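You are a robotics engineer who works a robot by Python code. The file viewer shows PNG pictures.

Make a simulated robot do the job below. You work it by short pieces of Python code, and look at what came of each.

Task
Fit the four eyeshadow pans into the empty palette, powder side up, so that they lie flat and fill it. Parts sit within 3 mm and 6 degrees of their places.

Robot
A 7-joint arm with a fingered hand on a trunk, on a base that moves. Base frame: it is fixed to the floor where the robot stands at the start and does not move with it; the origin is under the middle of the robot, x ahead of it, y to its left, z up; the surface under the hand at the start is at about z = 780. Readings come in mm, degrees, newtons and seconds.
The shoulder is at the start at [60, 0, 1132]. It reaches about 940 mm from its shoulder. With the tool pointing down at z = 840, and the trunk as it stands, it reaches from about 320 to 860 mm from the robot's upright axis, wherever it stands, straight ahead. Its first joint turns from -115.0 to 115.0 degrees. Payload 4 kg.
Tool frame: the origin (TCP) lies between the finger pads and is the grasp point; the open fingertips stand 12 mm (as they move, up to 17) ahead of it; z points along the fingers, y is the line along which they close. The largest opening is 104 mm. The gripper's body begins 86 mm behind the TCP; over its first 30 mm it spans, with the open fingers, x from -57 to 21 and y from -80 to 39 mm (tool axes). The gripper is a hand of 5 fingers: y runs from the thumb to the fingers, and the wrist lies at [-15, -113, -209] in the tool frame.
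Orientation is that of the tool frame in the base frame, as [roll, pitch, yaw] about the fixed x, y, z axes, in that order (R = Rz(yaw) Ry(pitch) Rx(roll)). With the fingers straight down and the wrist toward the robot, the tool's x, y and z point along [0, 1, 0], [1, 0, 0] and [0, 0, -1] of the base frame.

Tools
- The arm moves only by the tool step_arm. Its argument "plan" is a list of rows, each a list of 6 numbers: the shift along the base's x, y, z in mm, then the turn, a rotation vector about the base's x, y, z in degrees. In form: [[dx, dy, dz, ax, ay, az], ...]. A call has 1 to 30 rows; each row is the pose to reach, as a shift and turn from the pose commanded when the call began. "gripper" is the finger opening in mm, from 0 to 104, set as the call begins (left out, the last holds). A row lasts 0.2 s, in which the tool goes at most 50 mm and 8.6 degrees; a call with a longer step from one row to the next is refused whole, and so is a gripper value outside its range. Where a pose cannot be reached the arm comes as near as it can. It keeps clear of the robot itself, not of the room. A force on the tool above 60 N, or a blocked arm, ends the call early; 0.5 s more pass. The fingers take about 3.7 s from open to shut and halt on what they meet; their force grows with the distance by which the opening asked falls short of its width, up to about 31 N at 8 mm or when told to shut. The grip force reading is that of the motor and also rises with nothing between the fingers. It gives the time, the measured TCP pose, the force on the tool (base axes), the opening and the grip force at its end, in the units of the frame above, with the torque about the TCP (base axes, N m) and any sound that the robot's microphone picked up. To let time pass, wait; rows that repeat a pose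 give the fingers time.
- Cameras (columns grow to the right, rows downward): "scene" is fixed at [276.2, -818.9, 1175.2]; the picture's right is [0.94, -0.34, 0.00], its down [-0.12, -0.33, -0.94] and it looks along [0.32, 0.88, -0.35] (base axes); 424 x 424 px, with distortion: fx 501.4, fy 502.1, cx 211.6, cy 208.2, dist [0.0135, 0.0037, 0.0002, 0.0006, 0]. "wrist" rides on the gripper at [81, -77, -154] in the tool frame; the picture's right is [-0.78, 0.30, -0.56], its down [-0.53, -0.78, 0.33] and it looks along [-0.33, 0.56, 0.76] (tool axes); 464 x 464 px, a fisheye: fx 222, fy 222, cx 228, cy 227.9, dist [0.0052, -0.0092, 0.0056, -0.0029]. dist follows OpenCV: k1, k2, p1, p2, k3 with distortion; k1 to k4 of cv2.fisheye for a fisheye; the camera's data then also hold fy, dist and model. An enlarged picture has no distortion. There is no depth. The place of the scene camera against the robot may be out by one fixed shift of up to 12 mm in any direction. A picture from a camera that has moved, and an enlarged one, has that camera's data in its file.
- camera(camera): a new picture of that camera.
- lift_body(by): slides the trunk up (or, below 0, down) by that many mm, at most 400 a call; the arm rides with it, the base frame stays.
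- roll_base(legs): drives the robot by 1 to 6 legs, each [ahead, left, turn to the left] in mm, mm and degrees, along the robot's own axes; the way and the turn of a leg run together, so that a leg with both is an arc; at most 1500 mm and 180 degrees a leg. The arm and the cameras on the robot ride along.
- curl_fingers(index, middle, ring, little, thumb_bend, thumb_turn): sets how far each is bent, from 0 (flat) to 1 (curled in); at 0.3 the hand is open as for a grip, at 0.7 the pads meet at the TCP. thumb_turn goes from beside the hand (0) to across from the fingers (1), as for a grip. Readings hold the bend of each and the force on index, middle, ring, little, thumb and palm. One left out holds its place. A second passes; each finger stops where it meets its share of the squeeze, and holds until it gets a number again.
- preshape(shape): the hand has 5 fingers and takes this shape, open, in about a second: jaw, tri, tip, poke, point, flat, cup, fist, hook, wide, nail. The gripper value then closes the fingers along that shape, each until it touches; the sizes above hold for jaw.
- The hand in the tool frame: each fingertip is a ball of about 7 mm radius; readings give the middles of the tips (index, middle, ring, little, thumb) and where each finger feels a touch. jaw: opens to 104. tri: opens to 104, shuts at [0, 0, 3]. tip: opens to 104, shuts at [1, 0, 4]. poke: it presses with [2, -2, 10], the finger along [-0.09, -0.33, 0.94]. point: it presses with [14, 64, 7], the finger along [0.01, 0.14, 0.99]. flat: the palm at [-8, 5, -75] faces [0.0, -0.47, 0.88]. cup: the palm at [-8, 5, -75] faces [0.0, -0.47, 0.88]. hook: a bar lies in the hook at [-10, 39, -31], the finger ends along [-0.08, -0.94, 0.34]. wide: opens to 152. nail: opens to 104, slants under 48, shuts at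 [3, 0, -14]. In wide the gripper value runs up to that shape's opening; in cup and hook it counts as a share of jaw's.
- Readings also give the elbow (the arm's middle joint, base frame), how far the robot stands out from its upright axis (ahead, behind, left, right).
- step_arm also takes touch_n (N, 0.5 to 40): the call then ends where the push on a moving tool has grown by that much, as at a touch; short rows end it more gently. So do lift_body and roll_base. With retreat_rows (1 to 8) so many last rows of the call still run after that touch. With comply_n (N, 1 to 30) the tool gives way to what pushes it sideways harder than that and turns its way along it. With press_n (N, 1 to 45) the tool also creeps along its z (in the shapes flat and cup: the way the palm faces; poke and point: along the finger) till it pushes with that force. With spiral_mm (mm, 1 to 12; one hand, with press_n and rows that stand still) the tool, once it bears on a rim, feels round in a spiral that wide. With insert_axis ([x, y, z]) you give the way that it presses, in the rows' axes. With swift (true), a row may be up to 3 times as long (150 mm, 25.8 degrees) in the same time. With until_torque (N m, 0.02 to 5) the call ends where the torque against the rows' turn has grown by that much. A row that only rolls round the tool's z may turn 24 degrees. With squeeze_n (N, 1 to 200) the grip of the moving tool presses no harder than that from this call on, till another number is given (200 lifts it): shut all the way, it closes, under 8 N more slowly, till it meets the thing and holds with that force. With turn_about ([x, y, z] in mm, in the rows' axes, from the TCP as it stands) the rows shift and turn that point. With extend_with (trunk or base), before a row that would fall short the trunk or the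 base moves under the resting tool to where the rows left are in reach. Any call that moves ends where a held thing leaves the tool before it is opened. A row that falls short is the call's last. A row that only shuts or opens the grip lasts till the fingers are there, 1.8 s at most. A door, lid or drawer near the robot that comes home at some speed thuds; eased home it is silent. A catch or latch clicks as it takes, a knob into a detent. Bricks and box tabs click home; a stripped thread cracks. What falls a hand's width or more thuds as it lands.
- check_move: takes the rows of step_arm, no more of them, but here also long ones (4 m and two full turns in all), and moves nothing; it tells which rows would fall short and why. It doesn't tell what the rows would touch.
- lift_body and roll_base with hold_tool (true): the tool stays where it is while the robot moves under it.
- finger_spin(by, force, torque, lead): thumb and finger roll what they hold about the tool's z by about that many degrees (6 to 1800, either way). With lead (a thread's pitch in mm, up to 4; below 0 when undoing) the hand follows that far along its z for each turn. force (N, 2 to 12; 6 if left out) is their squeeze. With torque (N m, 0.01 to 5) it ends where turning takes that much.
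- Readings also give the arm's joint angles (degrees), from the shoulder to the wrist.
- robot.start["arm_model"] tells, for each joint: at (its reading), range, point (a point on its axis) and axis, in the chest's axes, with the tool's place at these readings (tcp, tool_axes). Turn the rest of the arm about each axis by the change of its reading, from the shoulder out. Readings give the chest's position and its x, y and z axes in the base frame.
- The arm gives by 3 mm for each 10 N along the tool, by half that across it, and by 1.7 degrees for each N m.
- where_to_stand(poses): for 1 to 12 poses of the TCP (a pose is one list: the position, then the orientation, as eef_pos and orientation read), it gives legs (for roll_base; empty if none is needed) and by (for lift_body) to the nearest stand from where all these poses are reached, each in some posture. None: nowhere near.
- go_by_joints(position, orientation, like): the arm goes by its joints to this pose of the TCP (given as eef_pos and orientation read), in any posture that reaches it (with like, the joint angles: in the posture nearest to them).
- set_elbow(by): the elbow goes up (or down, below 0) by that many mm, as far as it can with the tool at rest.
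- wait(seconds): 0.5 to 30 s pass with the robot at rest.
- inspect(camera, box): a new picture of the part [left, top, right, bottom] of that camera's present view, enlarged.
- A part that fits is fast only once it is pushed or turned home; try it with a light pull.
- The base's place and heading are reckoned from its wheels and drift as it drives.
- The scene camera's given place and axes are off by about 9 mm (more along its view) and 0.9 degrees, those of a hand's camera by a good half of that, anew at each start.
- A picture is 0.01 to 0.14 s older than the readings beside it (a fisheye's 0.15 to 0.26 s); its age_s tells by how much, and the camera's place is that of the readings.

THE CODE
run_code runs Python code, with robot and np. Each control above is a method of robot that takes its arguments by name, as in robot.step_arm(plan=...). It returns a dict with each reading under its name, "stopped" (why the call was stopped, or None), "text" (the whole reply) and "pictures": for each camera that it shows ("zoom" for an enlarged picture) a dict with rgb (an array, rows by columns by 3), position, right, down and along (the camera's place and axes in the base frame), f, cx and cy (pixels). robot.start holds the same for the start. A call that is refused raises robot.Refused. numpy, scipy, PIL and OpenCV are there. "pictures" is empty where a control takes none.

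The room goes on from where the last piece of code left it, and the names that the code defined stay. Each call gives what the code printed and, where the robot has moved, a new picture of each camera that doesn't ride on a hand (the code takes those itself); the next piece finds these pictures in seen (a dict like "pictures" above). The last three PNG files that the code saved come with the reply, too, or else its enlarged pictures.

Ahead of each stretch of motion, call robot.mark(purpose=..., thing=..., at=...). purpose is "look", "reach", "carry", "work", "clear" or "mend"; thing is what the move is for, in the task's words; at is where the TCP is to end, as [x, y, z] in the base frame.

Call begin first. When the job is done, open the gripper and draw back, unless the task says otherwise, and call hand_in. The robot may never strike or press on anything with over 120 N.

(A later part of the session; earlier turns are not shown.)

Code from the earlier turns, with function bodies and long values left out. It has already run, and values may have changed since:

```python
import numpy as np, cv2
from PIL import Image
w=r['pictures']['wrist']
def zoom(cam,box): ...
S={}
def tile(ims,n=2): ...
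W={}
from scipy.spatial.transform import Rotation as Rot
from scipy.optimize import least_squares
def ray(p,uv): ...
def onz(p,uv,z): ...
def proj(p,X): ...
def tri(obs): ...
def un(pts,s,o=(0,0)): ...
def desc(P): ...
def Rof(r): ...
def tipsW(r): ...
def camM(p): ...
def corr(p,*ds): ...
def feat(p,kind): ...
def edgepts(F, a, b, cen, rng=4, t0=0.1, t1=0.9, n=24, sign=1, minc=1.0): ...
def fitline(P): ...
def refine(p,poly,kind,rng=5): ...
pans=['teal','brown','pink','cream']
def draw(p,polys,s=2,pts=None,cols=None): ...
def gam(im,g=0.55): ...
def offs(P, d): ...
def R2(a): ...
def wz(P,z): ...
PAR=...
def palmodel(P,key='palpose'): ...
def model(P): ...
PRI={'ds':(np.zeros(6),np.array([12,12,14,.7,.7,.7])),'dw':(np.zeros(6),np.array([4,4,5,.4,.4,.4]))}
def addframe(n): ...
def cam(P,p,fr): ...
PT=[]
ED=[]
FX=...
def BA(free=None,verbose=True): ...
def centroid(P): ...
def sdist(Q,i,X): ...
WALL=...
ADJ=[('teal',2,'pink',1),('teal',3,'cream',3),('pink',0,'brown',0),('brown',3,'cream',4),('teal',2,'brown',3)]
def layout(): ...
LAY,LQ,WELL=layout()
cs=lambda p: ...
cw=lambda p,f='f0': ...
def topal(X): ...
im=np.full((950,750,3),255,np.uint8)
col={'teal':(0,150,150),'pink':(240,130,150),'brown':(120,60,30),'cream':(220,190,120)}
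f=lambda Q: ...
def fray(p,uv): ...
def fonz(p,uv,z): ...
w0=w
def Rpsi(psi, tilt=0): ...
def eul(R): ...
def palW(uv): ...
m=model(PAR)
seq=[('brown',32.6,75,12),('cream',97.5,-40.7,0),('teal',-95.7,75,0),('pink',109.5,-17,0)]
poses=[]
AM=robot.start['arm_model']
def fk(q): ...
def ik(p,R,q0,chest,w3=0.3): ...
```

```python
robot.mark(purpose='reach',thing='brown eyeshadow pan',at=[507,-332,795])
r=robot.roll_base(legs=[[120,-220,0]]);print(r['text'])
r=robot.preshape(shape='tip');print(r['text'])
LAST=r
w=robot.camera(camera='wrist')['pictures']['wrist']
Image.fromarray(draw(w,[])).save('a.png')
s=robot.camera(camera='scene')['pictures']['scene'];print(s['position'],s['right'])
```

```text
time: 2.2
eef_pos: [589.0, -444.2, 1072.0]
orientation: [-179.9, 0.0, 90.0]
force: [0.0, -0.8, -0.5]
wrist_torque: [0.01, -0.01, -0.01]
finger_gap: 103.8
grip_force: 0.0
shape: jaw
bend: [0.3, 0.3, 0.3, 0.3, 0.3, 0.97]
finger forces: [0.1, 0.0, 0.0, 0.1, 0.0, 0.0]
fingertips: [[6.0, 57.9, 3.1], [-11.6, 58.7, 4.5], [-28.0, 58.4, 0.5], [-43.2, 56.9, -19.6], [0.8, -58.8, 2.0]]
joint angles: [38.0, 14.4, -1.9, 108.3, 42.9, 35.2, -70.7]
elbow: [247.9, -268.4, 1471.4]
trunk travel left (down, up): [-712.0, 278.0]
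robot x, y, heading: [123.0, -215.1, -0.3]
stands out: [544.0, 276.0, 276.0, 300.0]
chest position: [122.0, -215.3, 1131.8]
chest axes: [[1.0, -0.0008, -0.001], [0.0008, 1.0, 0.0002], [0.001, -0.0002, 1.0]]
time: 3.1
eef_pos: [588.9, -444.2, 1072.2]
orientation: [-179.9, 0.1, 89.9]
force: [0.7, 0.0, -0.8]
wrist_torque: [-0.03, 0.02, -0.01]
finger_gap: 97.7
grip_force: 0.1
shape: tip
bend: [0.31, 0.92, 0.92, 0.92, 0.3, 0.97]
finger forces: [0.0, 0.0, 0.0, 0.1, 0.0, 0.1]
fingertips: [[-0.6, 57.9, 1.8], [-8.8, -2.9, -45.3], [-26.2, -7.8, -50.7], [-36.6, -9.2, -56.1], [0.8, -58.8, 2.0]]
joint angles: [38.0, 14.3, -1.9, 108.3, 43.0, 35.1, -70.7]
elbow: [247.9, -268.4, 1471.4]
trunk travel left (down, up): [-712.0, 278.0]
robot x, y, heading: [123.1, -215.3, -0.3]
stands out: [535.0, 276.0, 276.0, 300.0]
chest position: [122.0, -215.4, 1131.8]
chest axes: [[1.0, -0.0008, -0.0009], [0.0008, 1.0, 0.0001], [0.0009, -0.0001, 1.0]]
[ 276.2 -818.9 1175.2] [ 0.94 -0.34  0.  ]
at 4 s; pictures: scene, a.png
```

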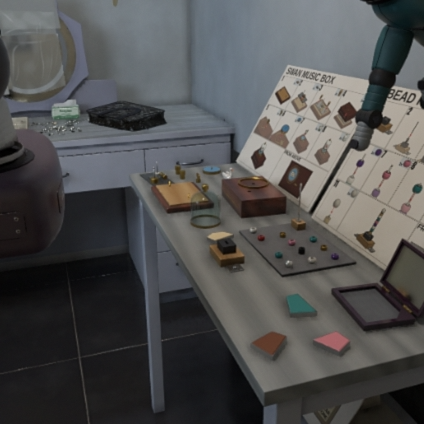

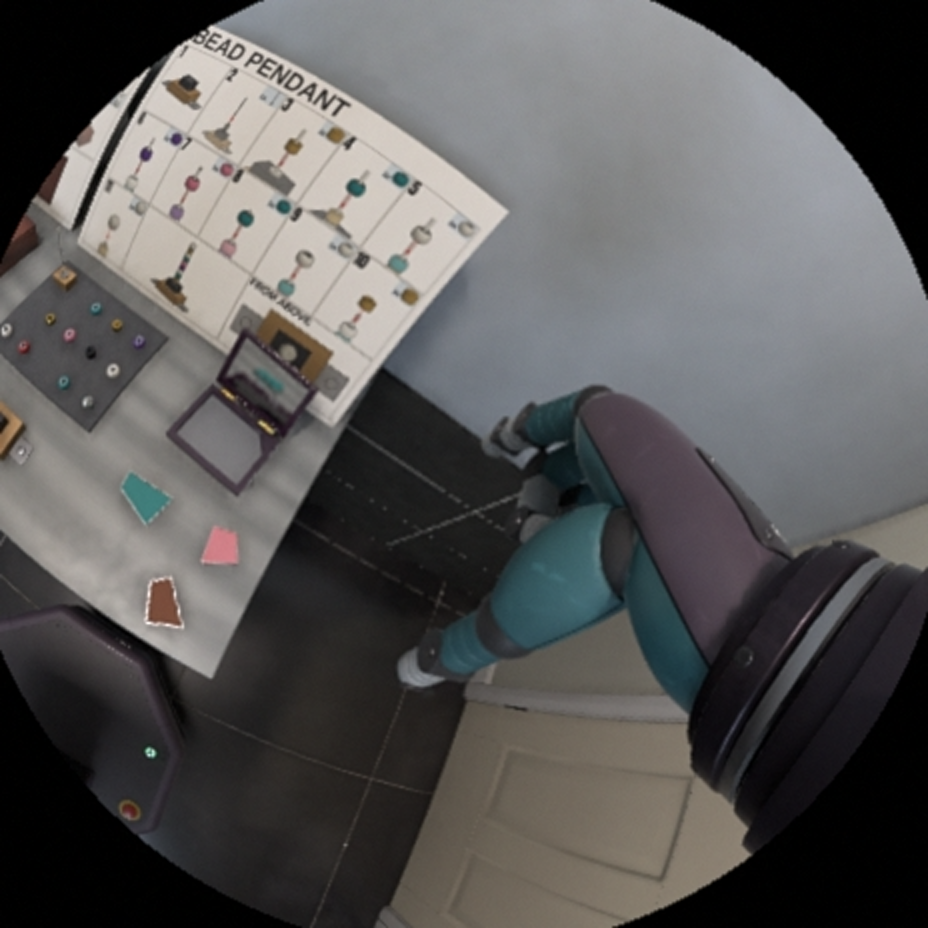

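```python
def fproj(p,X):
    c=(np.atleast_2d(X)-p['position'])@camM(p)
    if p.get('model')=='fisheye':
        rr=np.hypot(c[:,0],c[:,1]);th=np.arctan2(rr,c[:,2]);k=p['dist']
        td=th*(1+k[0]*th**2+k[1]*th**4+k[2]*th**6+k[3]*th**8)
        return np.c_[p['cx']+p['f']*td*c[:,0]/rr,p['cy']+p['f']*td*c[:,1]/rr]
    return np.c_[p['cx']+p['f']*c[:,0]/c[:,2],p['cy']+p['f']*c[:,1]/c[:,2]]
SC=robot.start['pictures']['scene']
def zoomat(c,X,marg=1.25,mins=40,full=None):
    if c=='wrist':
        full=full or robot.camera(camera='wrist')['pictures']['wrist'];p=cam(PAR,full,'w');N=464
    else: p=cs(SC);N=424
    uv=fproj(p,X);lo,hi=uv.min(0),uv.max(0);h=min(max((hi-lo).max()*marg,mins)/2,N/2-1);ce=np.clip((lo+hi)/2,h,N-h)
    return zoom(c,[ce[0]-h,ce[1]-h,ce[0]+h,ce[1]+h])
def inl(pts,tol=0.7,mn=5):
    if len(pts)<mn: return None
    best=None
    for i in range(len(pts)):
        for j in range(i+3,len(pts)):
            d=pts[j]-pts[i];d/=np.linalg.norm(d);ok=np.abs((pts-pts[i])@[-d[1],d[0]])<tol
            if best is None or ok.sum()>best.sum(): best=ok
    return pts[best] if best.sum()>=mn else None
def obs_pan(p,fr,k,rng=8,X=None):
    X=model(PAR)[k] if X is None else X;uv=proj(cam(PAR,p,fr),X);F=feat(p,k);out=[]
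    for i in range(len(X)):
        pts=inl(edgepts(F,uv[i],uv[(i+1)%len(X)],uv.mean(0),rng,minc=2.5))
        if pts is not None: out.append((fr,p,k,i,pts,1.0))
    return out
def obs_pal(p,fr,rng=5,inner=range(5),outer=range(4),m=None):
    m=m or model(PAR);c=cam(PAR,p,fr);F=feat(p,'floor');out=[];C=c['position']
    for i in inner:
        d=sdist(m['wall'][:,:2],i,C[:2]);h=C[2]-m['wall'][0,2]
        sl=PAR['paldim'][3]/PAR['paldim'][4]
        k='floor' if d<0 else('wall' if d/h<sl else 'cham')
        uv=proj(c,m[k]);pts=inl(edgepts(F,uv[i],uv[(i+1)%5],uv.mean(0),rng,t0=.15,t1=.85,minc=2))
        if pts is not None: out.append((fr,p,k,i,pts,1.0))
    for i in outer:
        if sdist(m['outer'][:,:2],i,C[:2])<0:
            uv=proj(c,m['outer']);pts=inl(edgepts(F,uv[i],uv[(i+1)%4],uv.mean(0),rng,sign=-1,minc=2))
            if pts is not None: out.append((fr,p,'outer',i,pts,1.5))
    return out
def show(p,fr,obs,keys,s=2):
    m=model(PAR);c=cam(PAR,p,fr)
    return draw(p,[proj(c,m[k]) for k in keys],s,np.vstack([o[4] for o in obs]) if obs else None)
addframe('f1')
PRI['f0']=(np.zeros(6),np.array([1.5,1.5,1.5,.15,.15,.15]))
FX=[(f,p,X,uv,s*3 if f=='s' else s) for f,p,X,uv,s in FX]
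m=model(PAR);ims=[];new=[]
for k in ['teal','brown','pink']:
    p=zoomat('wrist',m[k],1.6,60,w);o=obs_pan(p,'f1',k,14);new+=o;ims.append(show(p,'f1',o,[k]))
p=zoomat('wrist',m['outer'],1.2,60,w);o=obs_pal(p,'f1',10);new+=o;ims.append(show(p,'f1',o,['wall','outer']))
Image.fromarray(tile(ims)).save('a.png')
ims=[]
for p,fr in [(S['palL'],'s'),(S['palR'],'s'),(W['pal2'],'f0')]:
    o=obs_pal(p,fr,4);new+=o;ims.append(show(p,fr,o,['wall','outer'])[:848,:848])
Image.fromarray(tile(ims)).save('b.png')
```

```text
at 7 s; pictures: a.png, b.png
```

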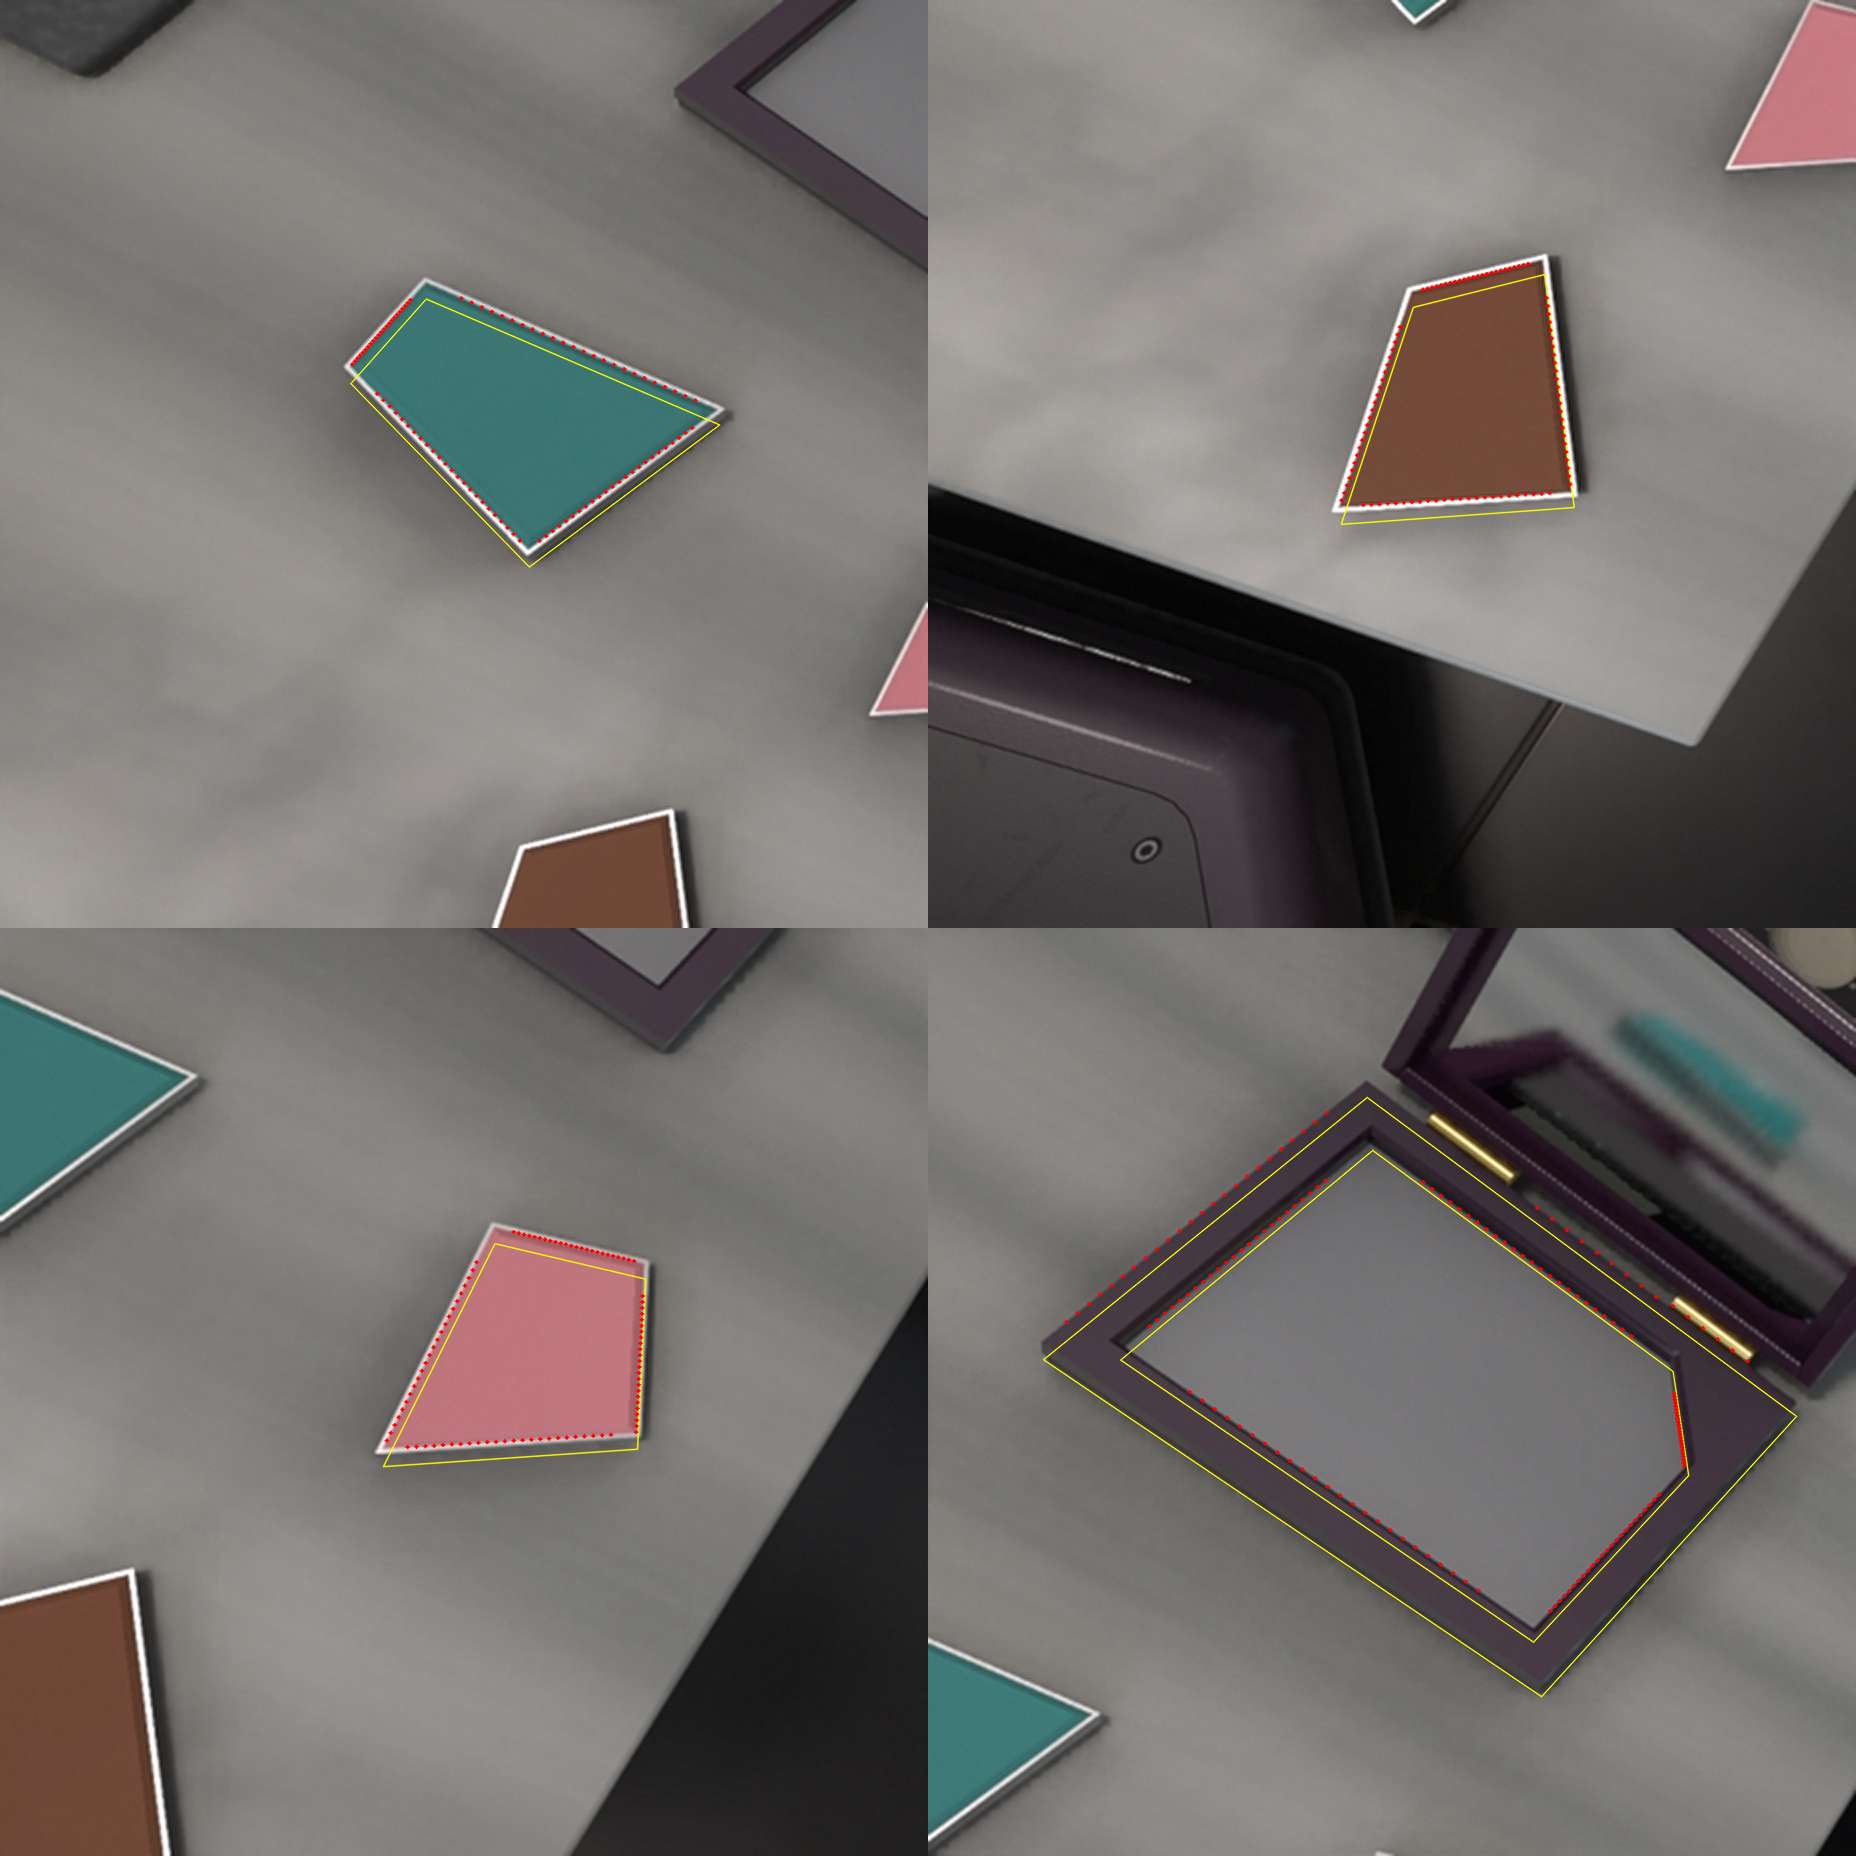

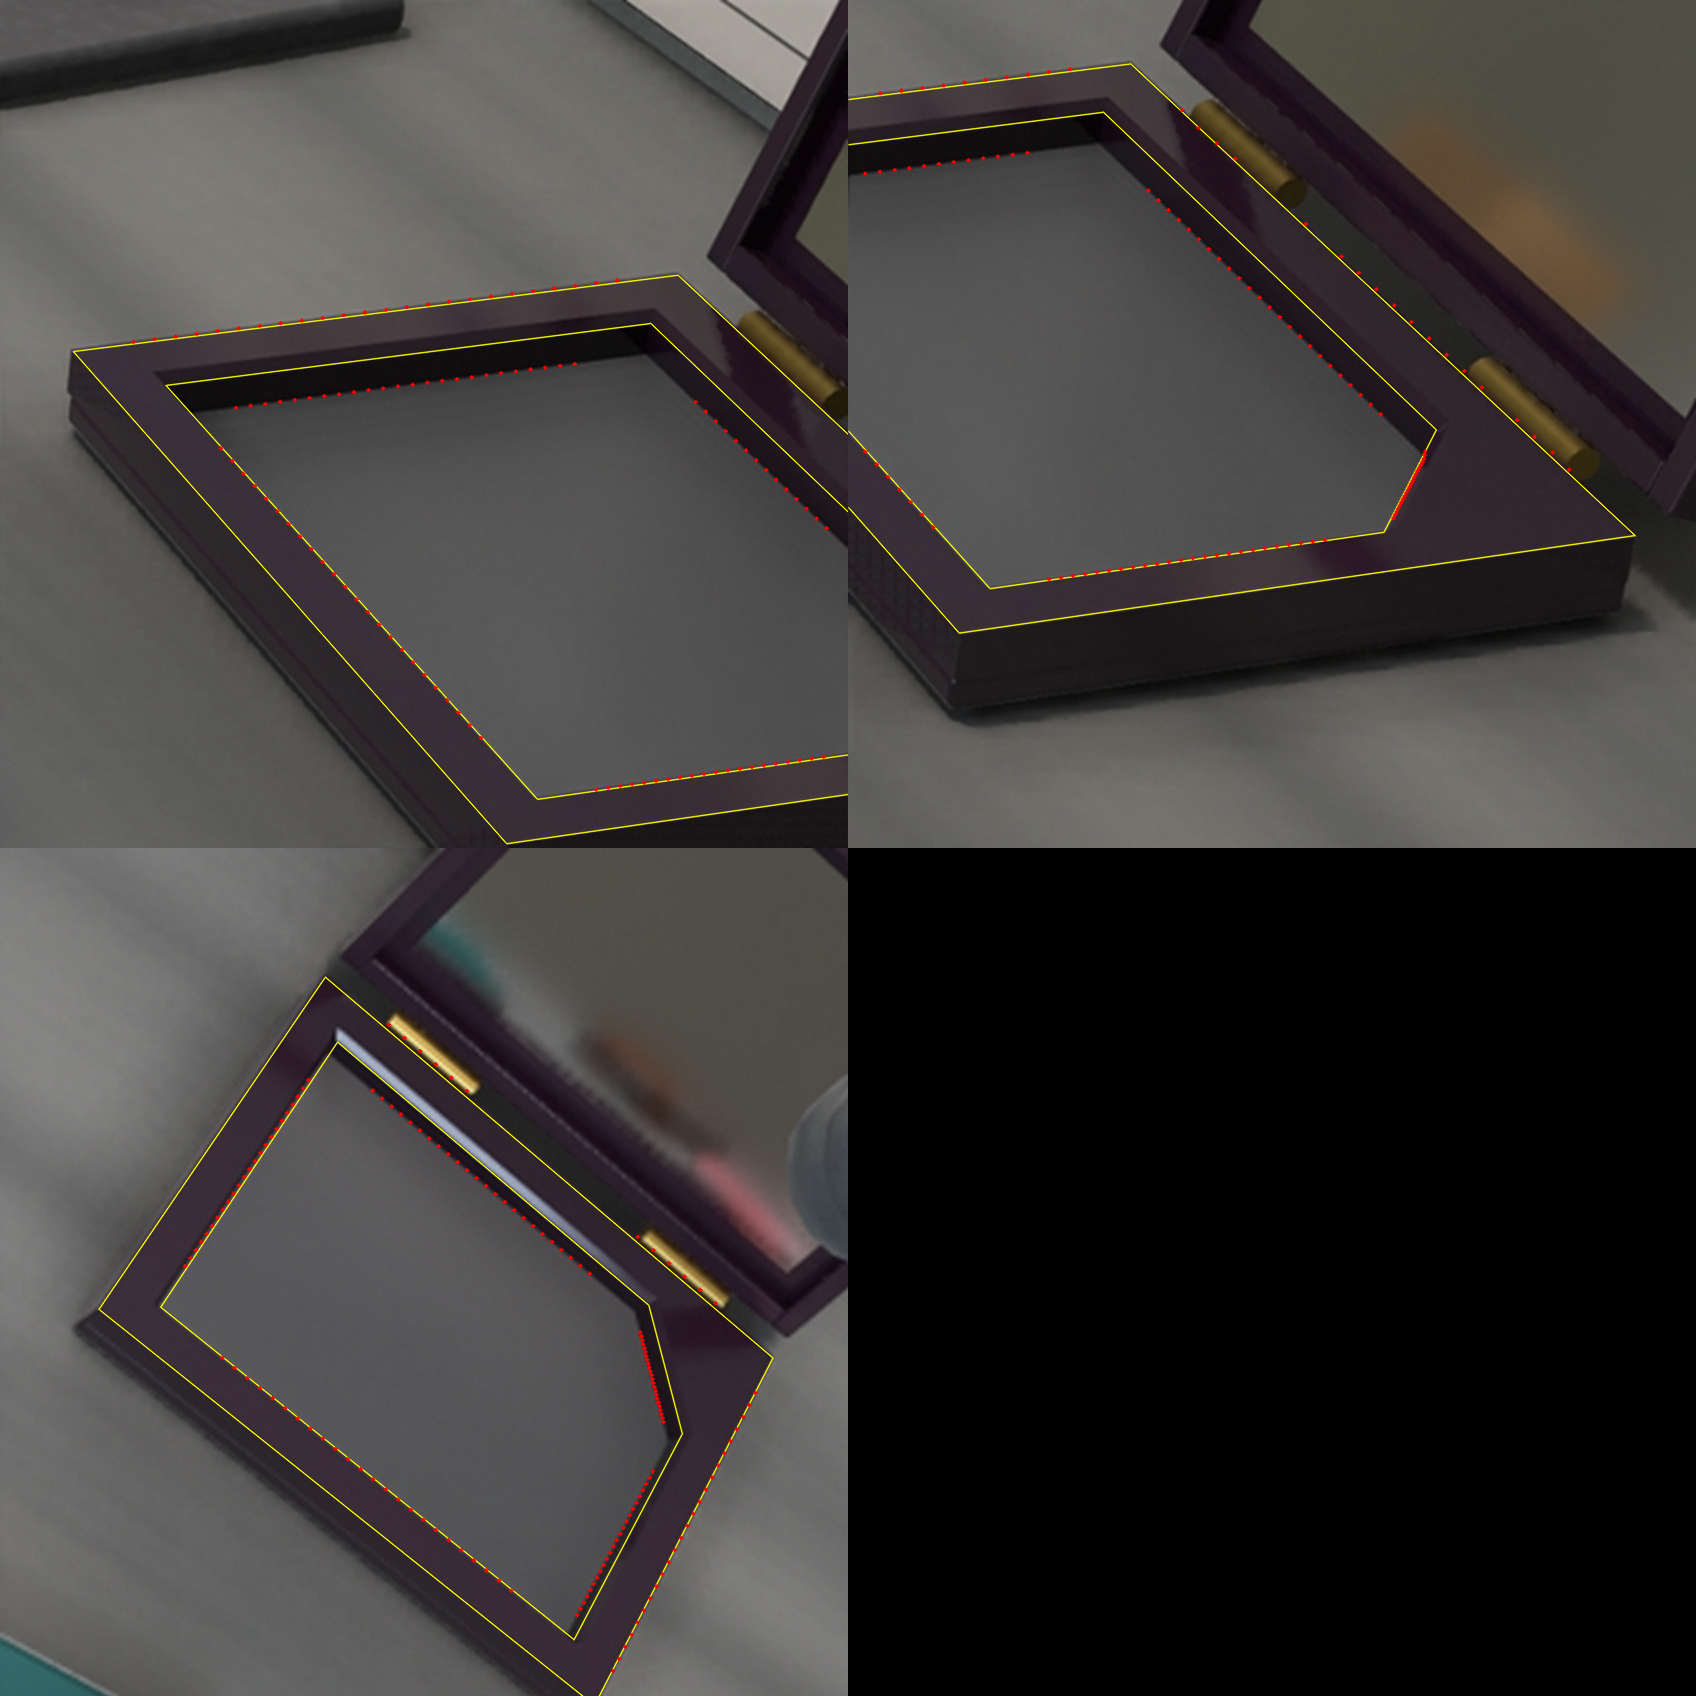

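```python
PT=[(f,p,'cham',0,uv,s) if (k=='wall' and i==0) else (f,p,k,i,uv,s) for f,p,k,i,uv,s in PT]
ED+=[o for o in new if not(o[2]=='outer' and o[3]==1)]
BA();LAY,LQ,WELL=layout()
m=model(PAR)
def pinch(Q,e_idx,e_th,off=0):
    # returns psi, ball-centre midpoint, width
    def nrm(i): d=Q[(i+1)%len(Q)]-Q[i];d=d/np.linalg.norm(d);return np.array([-d[1],d[0]])
    n1,n2=nrm(e_idx),nrm(e_th);d=n1-n2;d/=np.linalg.norm(d);c=centroid(Q)+off*np.array([-d[1],d[0]])
    a=c-d*sdist(Q,e_idx,c)/(d@n1);b=c-d*sdist(Q,e_th,c)/(d@n2)
    return np.degrees(np.arctan2(d[1],d[0])),(a+7*n1+b+7.7*n2)/2,np.linalg.norm(a-b),a,b
GE={'brown':(1,3),'cream':(1,3),'teal':(2,0),'pink':(0,2)}
for k in pans: print(k,pinch(m[k+'_o'][:,:2],*GE[k]),pinch(LQ[k],*GE[k]))
def rows(p0,R0,p1,R1,n,bump=0,ease=True):
    rv=Rot.from_matrix(R1@R0.T).as_rotvec(degrees=True);out=[]
    for t in np.arange(1,n+1)/n:
        s=(3*t*t-2*t**3) if ease else t
        out.append(list((np.array(p1)-p0)*s+[0,0,bump*np.sin(np.pi*t)])+list(rv*s))
    return np.array(out).tolist()
ps,mid,wd,_,_=pinch(m['brown_o'][:,:2],*GE['brown'])
print(robot.check_move(plan=rows(np.array(LAST['eef_pos']),Rof(LAST),np.r_[mid,830],Rpsi(ps,16),12))['text'])
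print(ik(np.r_[mid,860],Rpsi(ps,16),np.array([35,51,0,125,-56,-37,-15.]),np.array([122,-215,1132.])))
```

```text
rms [0.88, 0.33, 0.2, 0.61]
ds [-12.27  -3.01   2.04  -0.37  -0.64   0.14] +- [2.62 1.38 3.05 0.04 0.24 0.1 ]
dw [-3.25 -4.12 -4.07 -0.05 -0.27 -0.45] +- [0.74 0.87 1.18 0.18 0.15 0.2 ]
zt [781.84] +- [2.46]
hp [7.1] +- [0.1]
palpose [ 647.36 -338.43   -6.54] +- [1.27 0.91 0.26]
paldim [60.43 84.03 15.87  0.95  0.95  7.56  4.6  10.01] +- [0.38 0.51 0.12 0.13 0.08 0.08 0.14 0.15]
rim [0.58] +- [0.04]
f0 [-0.1  -0.93 -0.35 -0.02 -0.05  0.16] +- [1.13 1.17 0.89 0.1  0.11 0.11]
f1 [-0.02  0.06 -0.01 -0.   -0.   -0.06] +- [0.3  0.3  0.29 0.07 0.08 0.09]
gaps [0.75 0.69] res [-0.01 -0.09  0.13 -0.06  0.01  0.09 -0.11 -0.09  0.05  0.03 -0.01  0.07 -0.01 -0.03  0.11  0.1  -0.05 -0.12 -0.08 -0.15 -0.    0.1   0.01  0.03 -0.05 -0.02
  0.14  0.02]
teal (np.float64(-95.44905925653345), array([ 584.2 , -262.43]), np.float64(48.11766399878492), array([ 582.96, -286.83]), array([ 587.53, -238.93])) (np.float64(81.76320823386371), array([15.6 , 24.02]), np.float64(48.11766399878426), array([18.02, 48.32]), array([11.13,  0.7 ]))
brown (np.float64(32.920803033959125), array([ 509.1 , -330.63]), np.float64(42.04479695087794), array([ 527.61, -319.9 ]), array([ 492.32, -342.75])) (np.float64(81.77847678036375), array([44.95, 62.24]), np.float64(42.04479695087718), array([49.06, 83.24]), array([43.04, 41.63]))
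pink (np.float64(109.61668737904893), array([ 587.56, -357.17]), np.float64(30.72411206352621), array([ 581.05, -342.81]), array([ 591.37, -371.75])) (np.float64(-10.3979676682163), array([15.34, 66.92]), np.float64(30.724112063526384), array([31.02, 65.37]), array([ 0.8 , 70.92]))
cream (np.float64(97.61394714161872), array([560.67,  -1.57]), np.float64(27.597617821448836), array([557.4 ,  12.26]), array([561.06, -15.09])) (np.float64(-33.9564954656575), array([42.28, 18.18]), np.float64(27.59761782144892), array([54.79, 11.44]), array([31.9 , 26.86]))
every row is in reach
fingertips at the last pose, as now bent (base frame): [[557.0, -300.0, 829.0], [502.0, -330.0, 878.0], [507.0, -342.0, 890.0], [511.0, -350.0, 900.0], [458.0, -364.0, 828.0]]
(array([ 33.96,  36.8 ,  -0.  , 136.18, -53.87, -35.3 , -16.57]), np.float64(1.2617830179806333e-05))
at 9 s; pictures: scene
```

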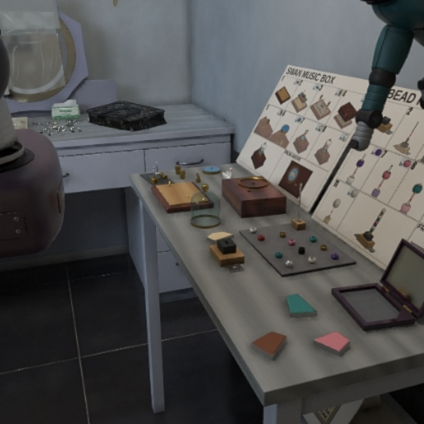

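```python
def chain(way,r):
    p0=np.array(r['eef_pos']);R0=Rof(r)
    return [list(np.array(p)-p0)+list(Rot.from_matrix(Rpsi(a,t)@R0.T).as_rotvec(degrees=True)) for p,a,t in way]
def fullway(start=0):
    way=[];prev=None
    for j,po in enumerate(poses):
        ps=seq[j//2][1+j%2];tl=16 if j<2 else 0;p=np.array(po[:3])
        if prev is not None and j>start:
            for s in (.25,.5,.75): way.append((prev[0]+(p-prev[0])*s+[0,0,60],prev[1]+(ps-prev[1])*s,prev[2]+(tl-prev[2])*s))
        if j>=start: way.append((p,ps,tl))
        prev=(p,ps,tl)
    return way
print(robot.check_move(plan=np.array(chain(fullway(),LAST)).tolist())['text'])
```

```text
every row is in reach
fingertips at the last pose, as now bent (base frame): [[725.0, -291.0, 801.0], [663.0, -282.0, 850.0], [656.0, -296.0, 858.0], [651.0, -306.0, 865.0], [612.0, -257.0, 801.0]]
at 11 s; pictures: scene
```

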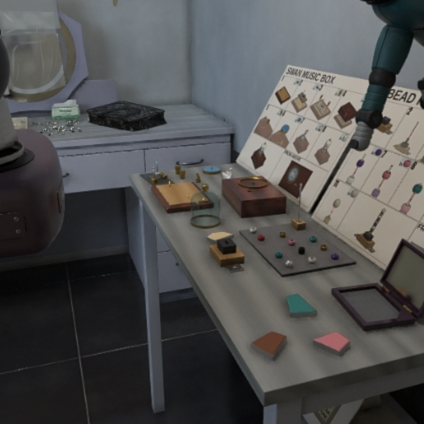

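```python
CH=np.array([122,-215,1132.])
def sim(q,path,w3=0.0):
    out=[]
    for p,R in path:
        q0=q.copy()
        def f(q):
            a,b,_=fk(q);return np.r_[a+CH-p,300*Rot.from_matrix(b@R.T).as_rotvec(),0.1*(q-q0),w3*q[2]]
        q=least_squares(f,q0).x;out.append(q)
    return np.array(out)
p0=np.array(LAST['eef_pos']);p1=np.r_[mid,830]
for name,fy,ft in [('lin',lambda s:s,lambda s:s),('late',lambda s:s**3,lambda s:s)]:
    Q=sim(np.array(LAST['joint angles']),[(p0+(p1-p0)*s,Rpsi(ps*fy(s),16*ft(s))) for s in np.linspace(0,1,21)],0.02)
    print(name);print(Q[::4])
```

```text
lin
[[  38.07   14.66   -1.83  108.16   43.06   34.99  -70.88]
 [  41.49   16.32    3.36  115.86   52.64   28.49  -89.22]
 [  46.81   20.     10.63  122.62   68.19   22.29 -114.25]
 [  49.49   26.01   14.77  128.21   94.9    19.5  -150.97]
 [  41.15   33.51    6.55  132.33  119.43   27.2  -183.54]
 [  34.48   43.78    0.52  134.54  131.82   38.4  -203.87]]
late
[[  38.07   14.66   -1.83  108.16   43.06   34.99  -70.88]
 [  39.43   15.16    2.68  117.43   51.96   23.76  -82.46]
 [  46.9    18.51   13.94  125.13   75.33   12.98 -110.38]
 [  34.77   23.85    2.64  131.02  120.98   17.99 -160.46]
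 [  26.97   32.79   -5.27  134.51  133.44   30.57 -182.53]
 [  26.6    44.12   -7.45  134.55  129.93   42.55 -198.37]]
at 11 s; pictures: none, as the robot has not moved
```

```python
qg,_=ik(np.r_[mid,880],Rpsi(ps,16),np.array([35,51,0,125,-56,-37,-15.]),CH)
q0=np.array(LAST['joint angles'])
path=np.array([fk(q0+(qg-q0)*s)[0]+CH for s in np.linspace(0,1,7)]);print(path)
assert path[:,2].min()>860 and path[:,0].max()<640
robot.mark(purpose='reach',thing='brown eyeshadow pan',at=[float(mid[0]),float(mid[1]),794])
r=robot.go_by_joints(position=[float(mid[0]),float(mid[1]),880.],orientation=eul(Rpsi(ps,16)).tolist(),like=qg.tolist());print(r['text'])
CMD=[np.r_[mid,880.],Rpsi(ps,16)]
def move(p1,R1=None,n=8,bump=0,ease=True,hold=0,**kw):
    global LAST
    R1=CMD[1] if R1 is None else R1
    pl=rows(CMD[0],CMD[1],np.array(p1,float),R1,n,bump,ease);pl+= [pl[-1]]*hold
    r=robot.step_arm(plan=pl,**kw);LAST=r
    if r['stopped']: CMD[0]=np.array(r['eef_pos']);CMD[1]=Rof(r);print('STOPPED',r['stopped'])
    else: CMD[0]=np.array(p1,float);CMD[1]=R1
    return r
if not r['stopped']:
    r=move(np.r_[mid,820.],n=8,gripper=56);print(r['text'])
print(CMD[0],eul(CMD[1]))
w=robot.camera(camera='wrist')['pictures']['wrist']
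Image.fromarray(draw(w,[])).save('a.png')
```

```text
[[ 588.17 -443.37 1074.06]
 [ 549.69 -470.94 1016.67]
 [ 525.24 -489.34  977.89]
 [ 517.7  -490.1   948.92]
 [ 521.18 -465.33  922.83]
 [ 523.13 -411.12  898.11]
 [ 509.1  -330.63  880.  ]]
time: 15.1
eef_pos: [508.2, -330.2, 879.5]
orientation: [-180.0, 16.0, 122.7]
force: [0.9, -0.7, 0.2]
wrist_torque: [0.02, -0.01, -0.02]
finger_gap: 97.7
grip_force: 0.0
shape: tip
bend: [0.31, 0.93, 0.95, 0.96, 0.3, 0.97]
finger forces: [0.0, 0.1, 0.0, 0.1, 0.1, 0.0]
fingertips: [[-0.6, 57.9, 1.8], [-9.3, -3.7, -46.5], [-24.8, -7.0, -54.5], [-35.6, -8.4, -62.1], [0.0, -59.6, 2.3]]
joint angles: [33.6, 31.7, -0.3, 137.2, -58.7, -33.2, -10.5]
elbow: [333.3, -319.9, 1428.4]
trunk travel left (down, up): [-712.0, 278.0]
robot x, y, heading: [123.1, -215.3, -0.3]
stands out: [449.0, 276.0, 276.0, 276.0]
chest position: [122.0, -215.2, 1131.5]
chest axes: [[1.0, -0.0008, -0.0009], [0.0008, 1.0, 0.0], [0.0009, 0.0, 1.0]]
time: 17.2
eef_pos: [508.5, -330.4, 820.5]
orientation: [-180.0, 16.0, 122.7]
force: [0.0, 0.9, 0.1]
wrist_torque: [0.02, -0.01, -0.01]
finger_gap: 56.0
grip_force: 0.0
shape: tip
bend: [0.49, 0.93, 0.95, 0.96, 0.48, 1.0]
finger forces: [0.0, 0.0, 0.1, 0.0, 0.0, 0.0]
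fingertips: [[0.4, 34.8, 3.7], [-9.3, -3.7, -46.5], [-24.8, -7.0, -54.5], [-35.6, -8.4, -62.1], [0.0, -35.5, 3.1]]
joint angles: [30.6, 45.6, -3.3, 134.4, -47.5, -41.5, -23.0]
elbow: [397.2, -342.3, 1376.5]
joints allow a turn about the tool's z of: [360.0, -290.0]
trunk travel left (down, up): [-712.0, 278.0]
robot x, y, heading: [123.1, -215.3, -0.3]
stands out: [431.0, 276.0, 276.0, 276.0]
chest position: [122.3, -215.3, 1131.5]
chest axes: [[1.0, -0.0008, -0.0012], [0.0008, 1.0, 0.0], [0.0012, 0.0, 1.0]]
[ 509.1  -330.63  820.  ] [180.    16.   122.92]
at 17 s; pictures: scene, a.png
```

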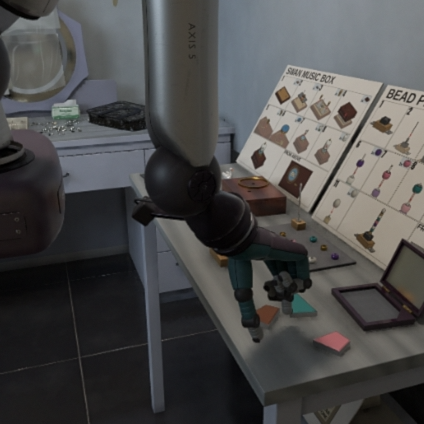

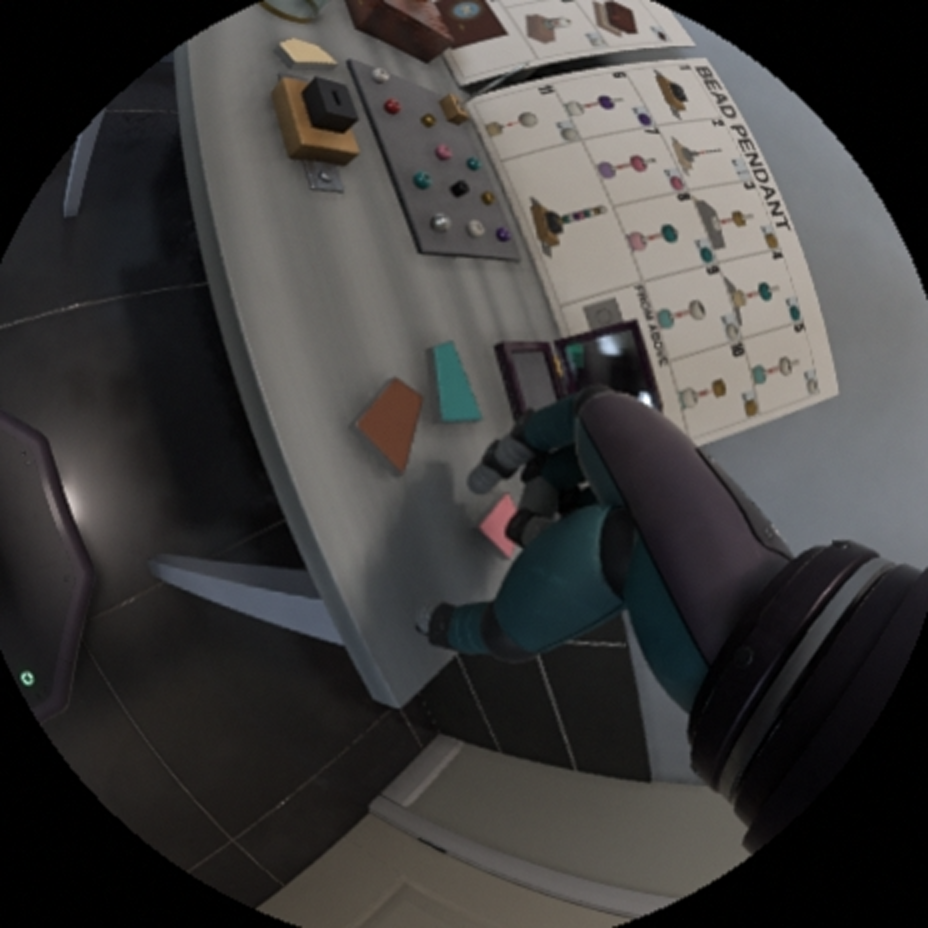

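```python
w=robot.camera(camera='wrist')['pictures']['wrist']
A=zoom('wrist',[165,160,255,250]);B=zoom('scene',[222,250,362,390]);C=zoom('scene',[236,284,306,354])
m=model(PAR)
Image.fromarray(draw(A,[proj(cw(A,'w'),m[k]) for k in ['teal','brown']])).save('a.png')
Image.fromarray(gam(draw(B,[proj(cs(B),m[k]) for k in ['teal','brown','pink','outer']],2,proj(cs(B),tipsW(LAST))),.7)).save('b.png')
Image.fromarray(gam(draw(C,[],2,proj(cs(C),tipsW(LAST))),.7)).save('c.png')
```

```text
at 17 s; pictures: a.png, b.png, c.png
```

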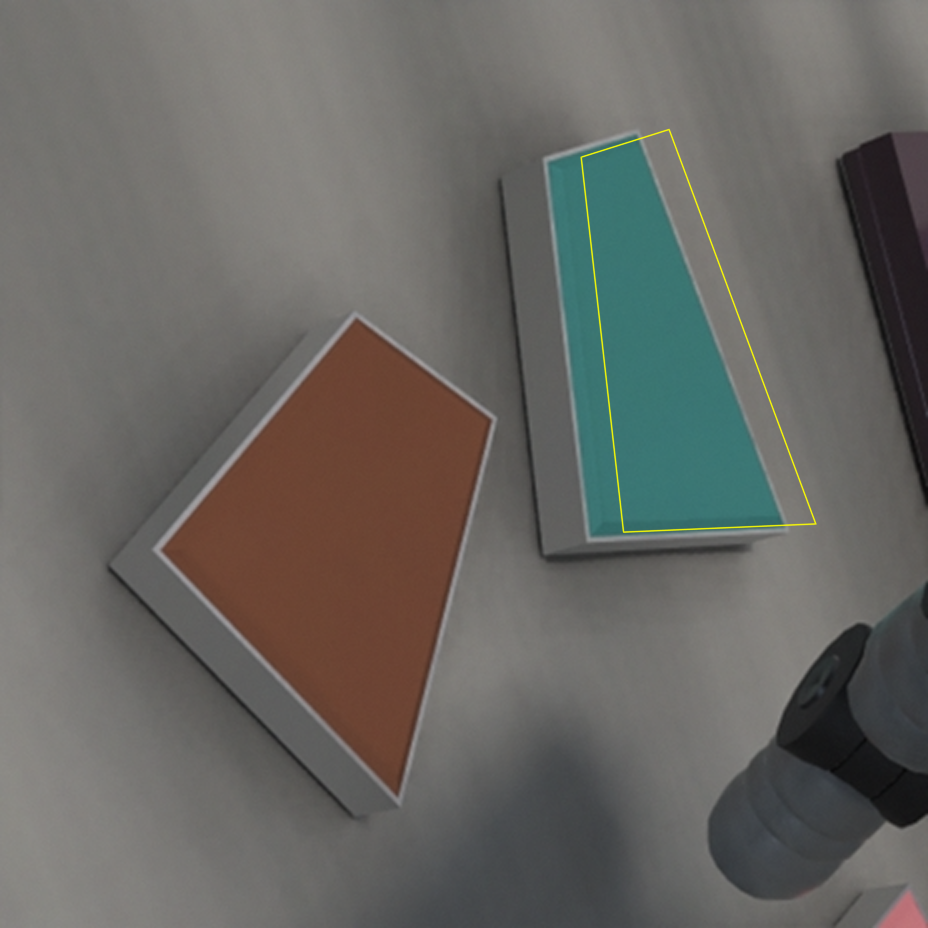

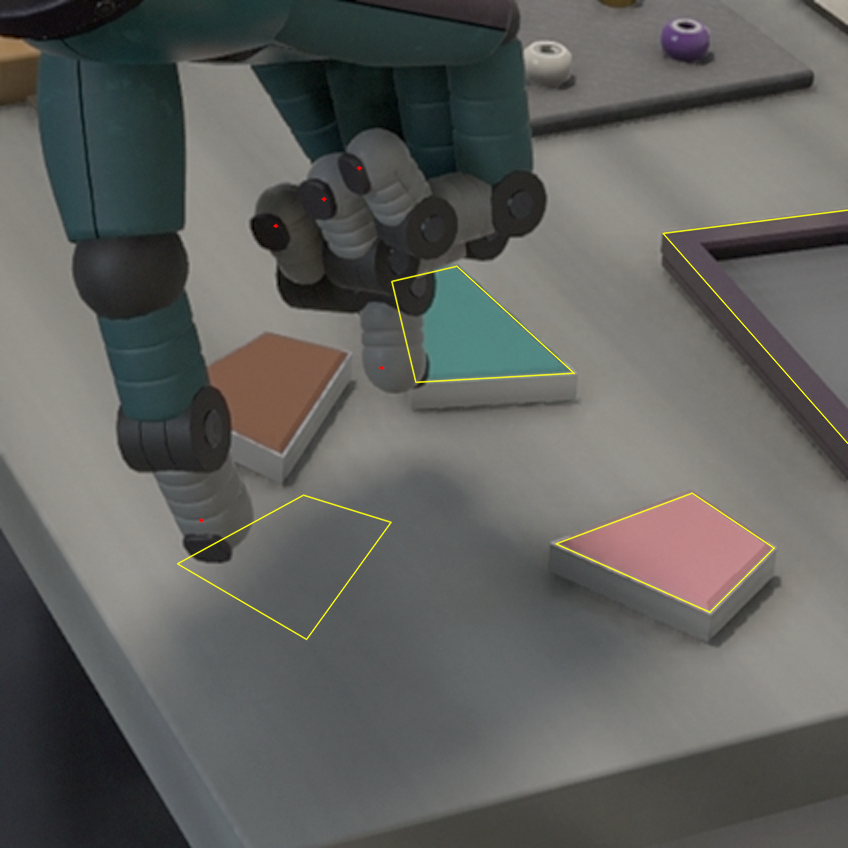

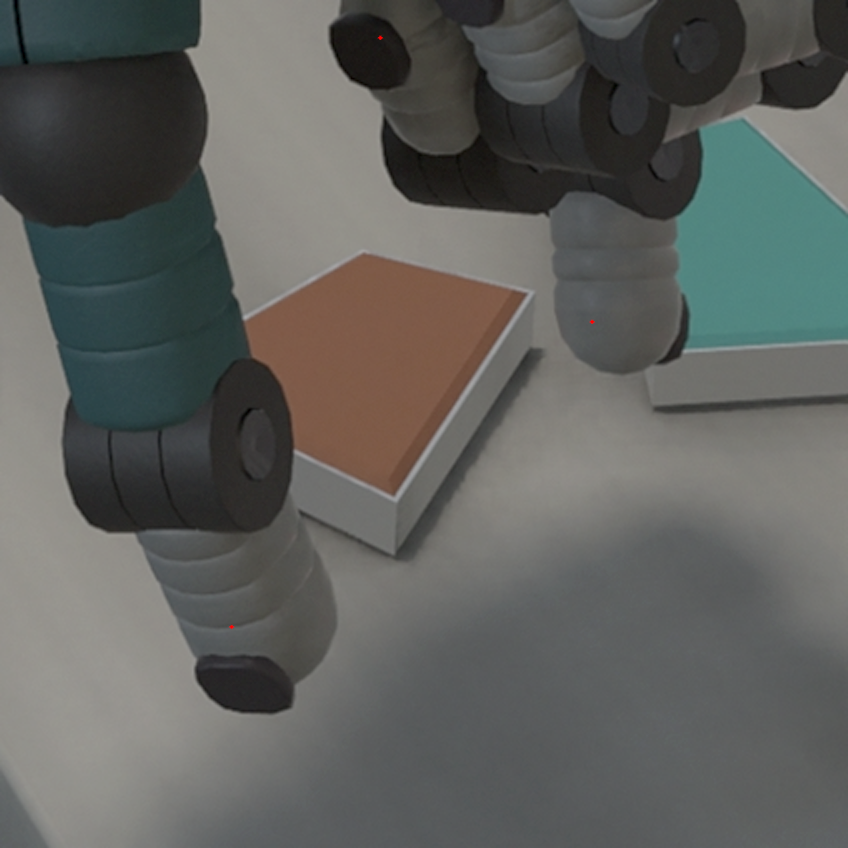

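```python
FR={'f0':np.array(robot.start['eef_pos']),'f1':np.array([588.9,-444.2,1072.2])}
def frT(P,fr,X):
    return Rot.from_rotvec(P[fr][3:],degrees=True).apply(X-FR[fr])+FR[fr]+P[fr][:3]
def cam(P,p,fr):
    if fr=='s': return corr(p,P['ds'])
    q=corr(p,P['dw'])
    if fr in FR:
        Rr=Rot.from_rotvec(P[fr][3:],degrees=True).as_matrix()
        q['position']=frT(P,fr,q['position'])
        for a in('right','down','along'): q[a]=Rr@q[a]
    return q
def addframe(n,r=None,s=.5,sa=.12):
    FR[n]=np.array((r or LAST)['eef_pos']);PAR[n]=np.zeros(6);PRI[n]=(np.zeros(6),np.array([s,s,s,sa,sa,sa]))
PRI['f0']=(np.zeros(6),np.array([3,3,.6,.12,.12,.3]));PRI['f1']=(np.zeros(6),np.array([.5,.5,.5,.12,.12,.12]))
INST={};TIPS={}
def shape(P,k): Q=P[k].reshape(-1,2);O=offs(Q,P['rim'][0]);c=centroid(O);return Q-c,O-c
def inst(P,k,x,z=None):
    Q,O=shape(P,k)
    if len(x)==3: x=np.r_[x[:2],z,0,0,x[2]]
    R=(Rot.from_rotvec([x[3],x[4],0],degrees=True)*Rot.from_euler('z',x[5],degrees=True)).as_matrix()
    return [wz(a,h)@R.T+x[:3] for a,h in((Q,0),(O,0),(O,-P['hp'][0]))]
def model(P):
    m=palmodel(P);zt=P['zt'][0];hp=P['hp'][0]
    for k in pans:
        Q=P[k].reshape(-1,2);O=offs(Q,P['rim'][0])
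        m[k]=wz(Q,zt+hp);m[k+'_o']=wz(O,zt+hp);m[k+'_b']=wz(O,zt)
    for n,(k,lev) in INST.items():
        m[n],m[n+'_o'],m[n+'_b']=inst(P,k,P[n],zt+hp+(P['paldim'][6] if lev=='well' else 0))
    for fr,X in TIPS.items(): m['tips'+fr]=frT(P,fr,X)
    return m
def obs_pan(p,fr,n,rng=8,X=None,edges=None):
    k=n.split('@')[0];X=model(PAR)[n] if X is None else X;uv=proj(cam(PAR,p,fr),X);F=feat(p,k);out=[]
    for i in (range(len(X)) if edges is None else edges):
        pts=inl(edgepts(F,uv[i],uv[(i+1)%len(X)],uv.mean(0),rng,minc=2.0))
        if pts is not None: out.append((fr,p,n,i,pts,1.0))
    return out
addframe('f2');TIPS['f2']=tipsW(LAST)
INST['brown@2']=('brown','table');PAR['brown@2']=np.array([528.,-275,3])
for i,uv in enumerate(refine(A,un([(161,550),(357,318),(492,420),(398,797)],2),'brown')): PT.append(('f2',A,'brown@2',i,uv,.6))
for i,uv in enumerate(refine(A,un([(547,161),(637,134),(783,527),(591,538)],2),'teal')): PT.append(('f2',A,'teal',i,uv,.6))
for i,uv in [(1,(364,250)),(2,(534,292)),(3,(396,498))]: PT.append(('s',C,'brown@2_o',i,un(uv,2),.8))
for k,i,uv in [('brown@2_b',0,(112,566)),('brown@2_b',3,(358,815)),('teal_b',0,(501,179)),('teal_b',3,(544,554))]: PT.append(('f2',A,k,i,un(uv,2),1))
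PT+=[('s',C,'tipsf2',0,un((619,311),2),1.5),('s',C,'tipsf2',4,un((261,617),2),2.5),('f2',A,'tipsf2',0,un((779,829),2),2)]
BA()
m=model(PAR);ims=[];new=[]
p=zoomat('wrist',m['cream'],1.4,40,w);o=obs_pan(p,'f2','cream',10);new+=o;ims.append(show(p,'f2',o,['cream']))
p=zoomat('wrist',m['pink'],1.3,50,w);o=obs_pan(p,'f2','pink',8,edges=[0,3]);new+=o;ims.append(show(p,'f2',o,['pink']))
p=zoomat('wrist',m['outer'],1.1,50,w);o=obs_pal(p,'f2',6,[0,1,4],[0]);new+=o;ims.append(show(p,'f2',o,['wall','outer']))
D=zoomat('wrist',m['tipsf2'][[0,4]],1.5,50,w);ims.append(gam(draw(D,[],2,proj(cw(D,'f2'),m['tipsf2'])),.7))
Image.fromarray(tile(ims)).save('a.png')
```

```text
rms [0.85, 0.65, 0.2, 0.83]
ds [-14.94  -2.87  -1.76  -0.37  -0.6    0.17] +- [2.12 0.69 1.67 0.04 0.21 0.09]
dw [-2.84 -4.44 -6.5  -0.09 -0.26 -0.33] +- [0.53 0.78 0.8  0.17 0.12 0.18]
zt [780.39] +- [0.72]
hp [7.09] +- [0.08]
palpose [ 646.57 -337.98   -6.59] +- [0.79 0.64 0.23]
paldim [60.83 84.61 15.97  0.96  0.96  7.62  4.55 10.  ] +- [0.18 0.23 0.09 0.13 0.08 0.07 0.14 0.14]
rim [0.57] +- [0.04]
f0 [-0.86  2.31 -0.1   0.06  0.04 -0.07] +- [0.9  0.79 0.46 0.11 0.1  0.12]
f1 [-0.48 -0.09 -0.34 -0.13  0.09  0.11] +- [0.59 0.46 0.48 0.12 0.11 0.11]
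f2 [ 1.18 -0.06  0.31  0.12 -0.11 -0.05] +- [0.71 0.45 0.53 0.13 0.13 0.11]
brown@2 [ 528.4  -270.58    3.65] +- [0.85 0.62 0.18]
at 17 s; pictures: a.png
```

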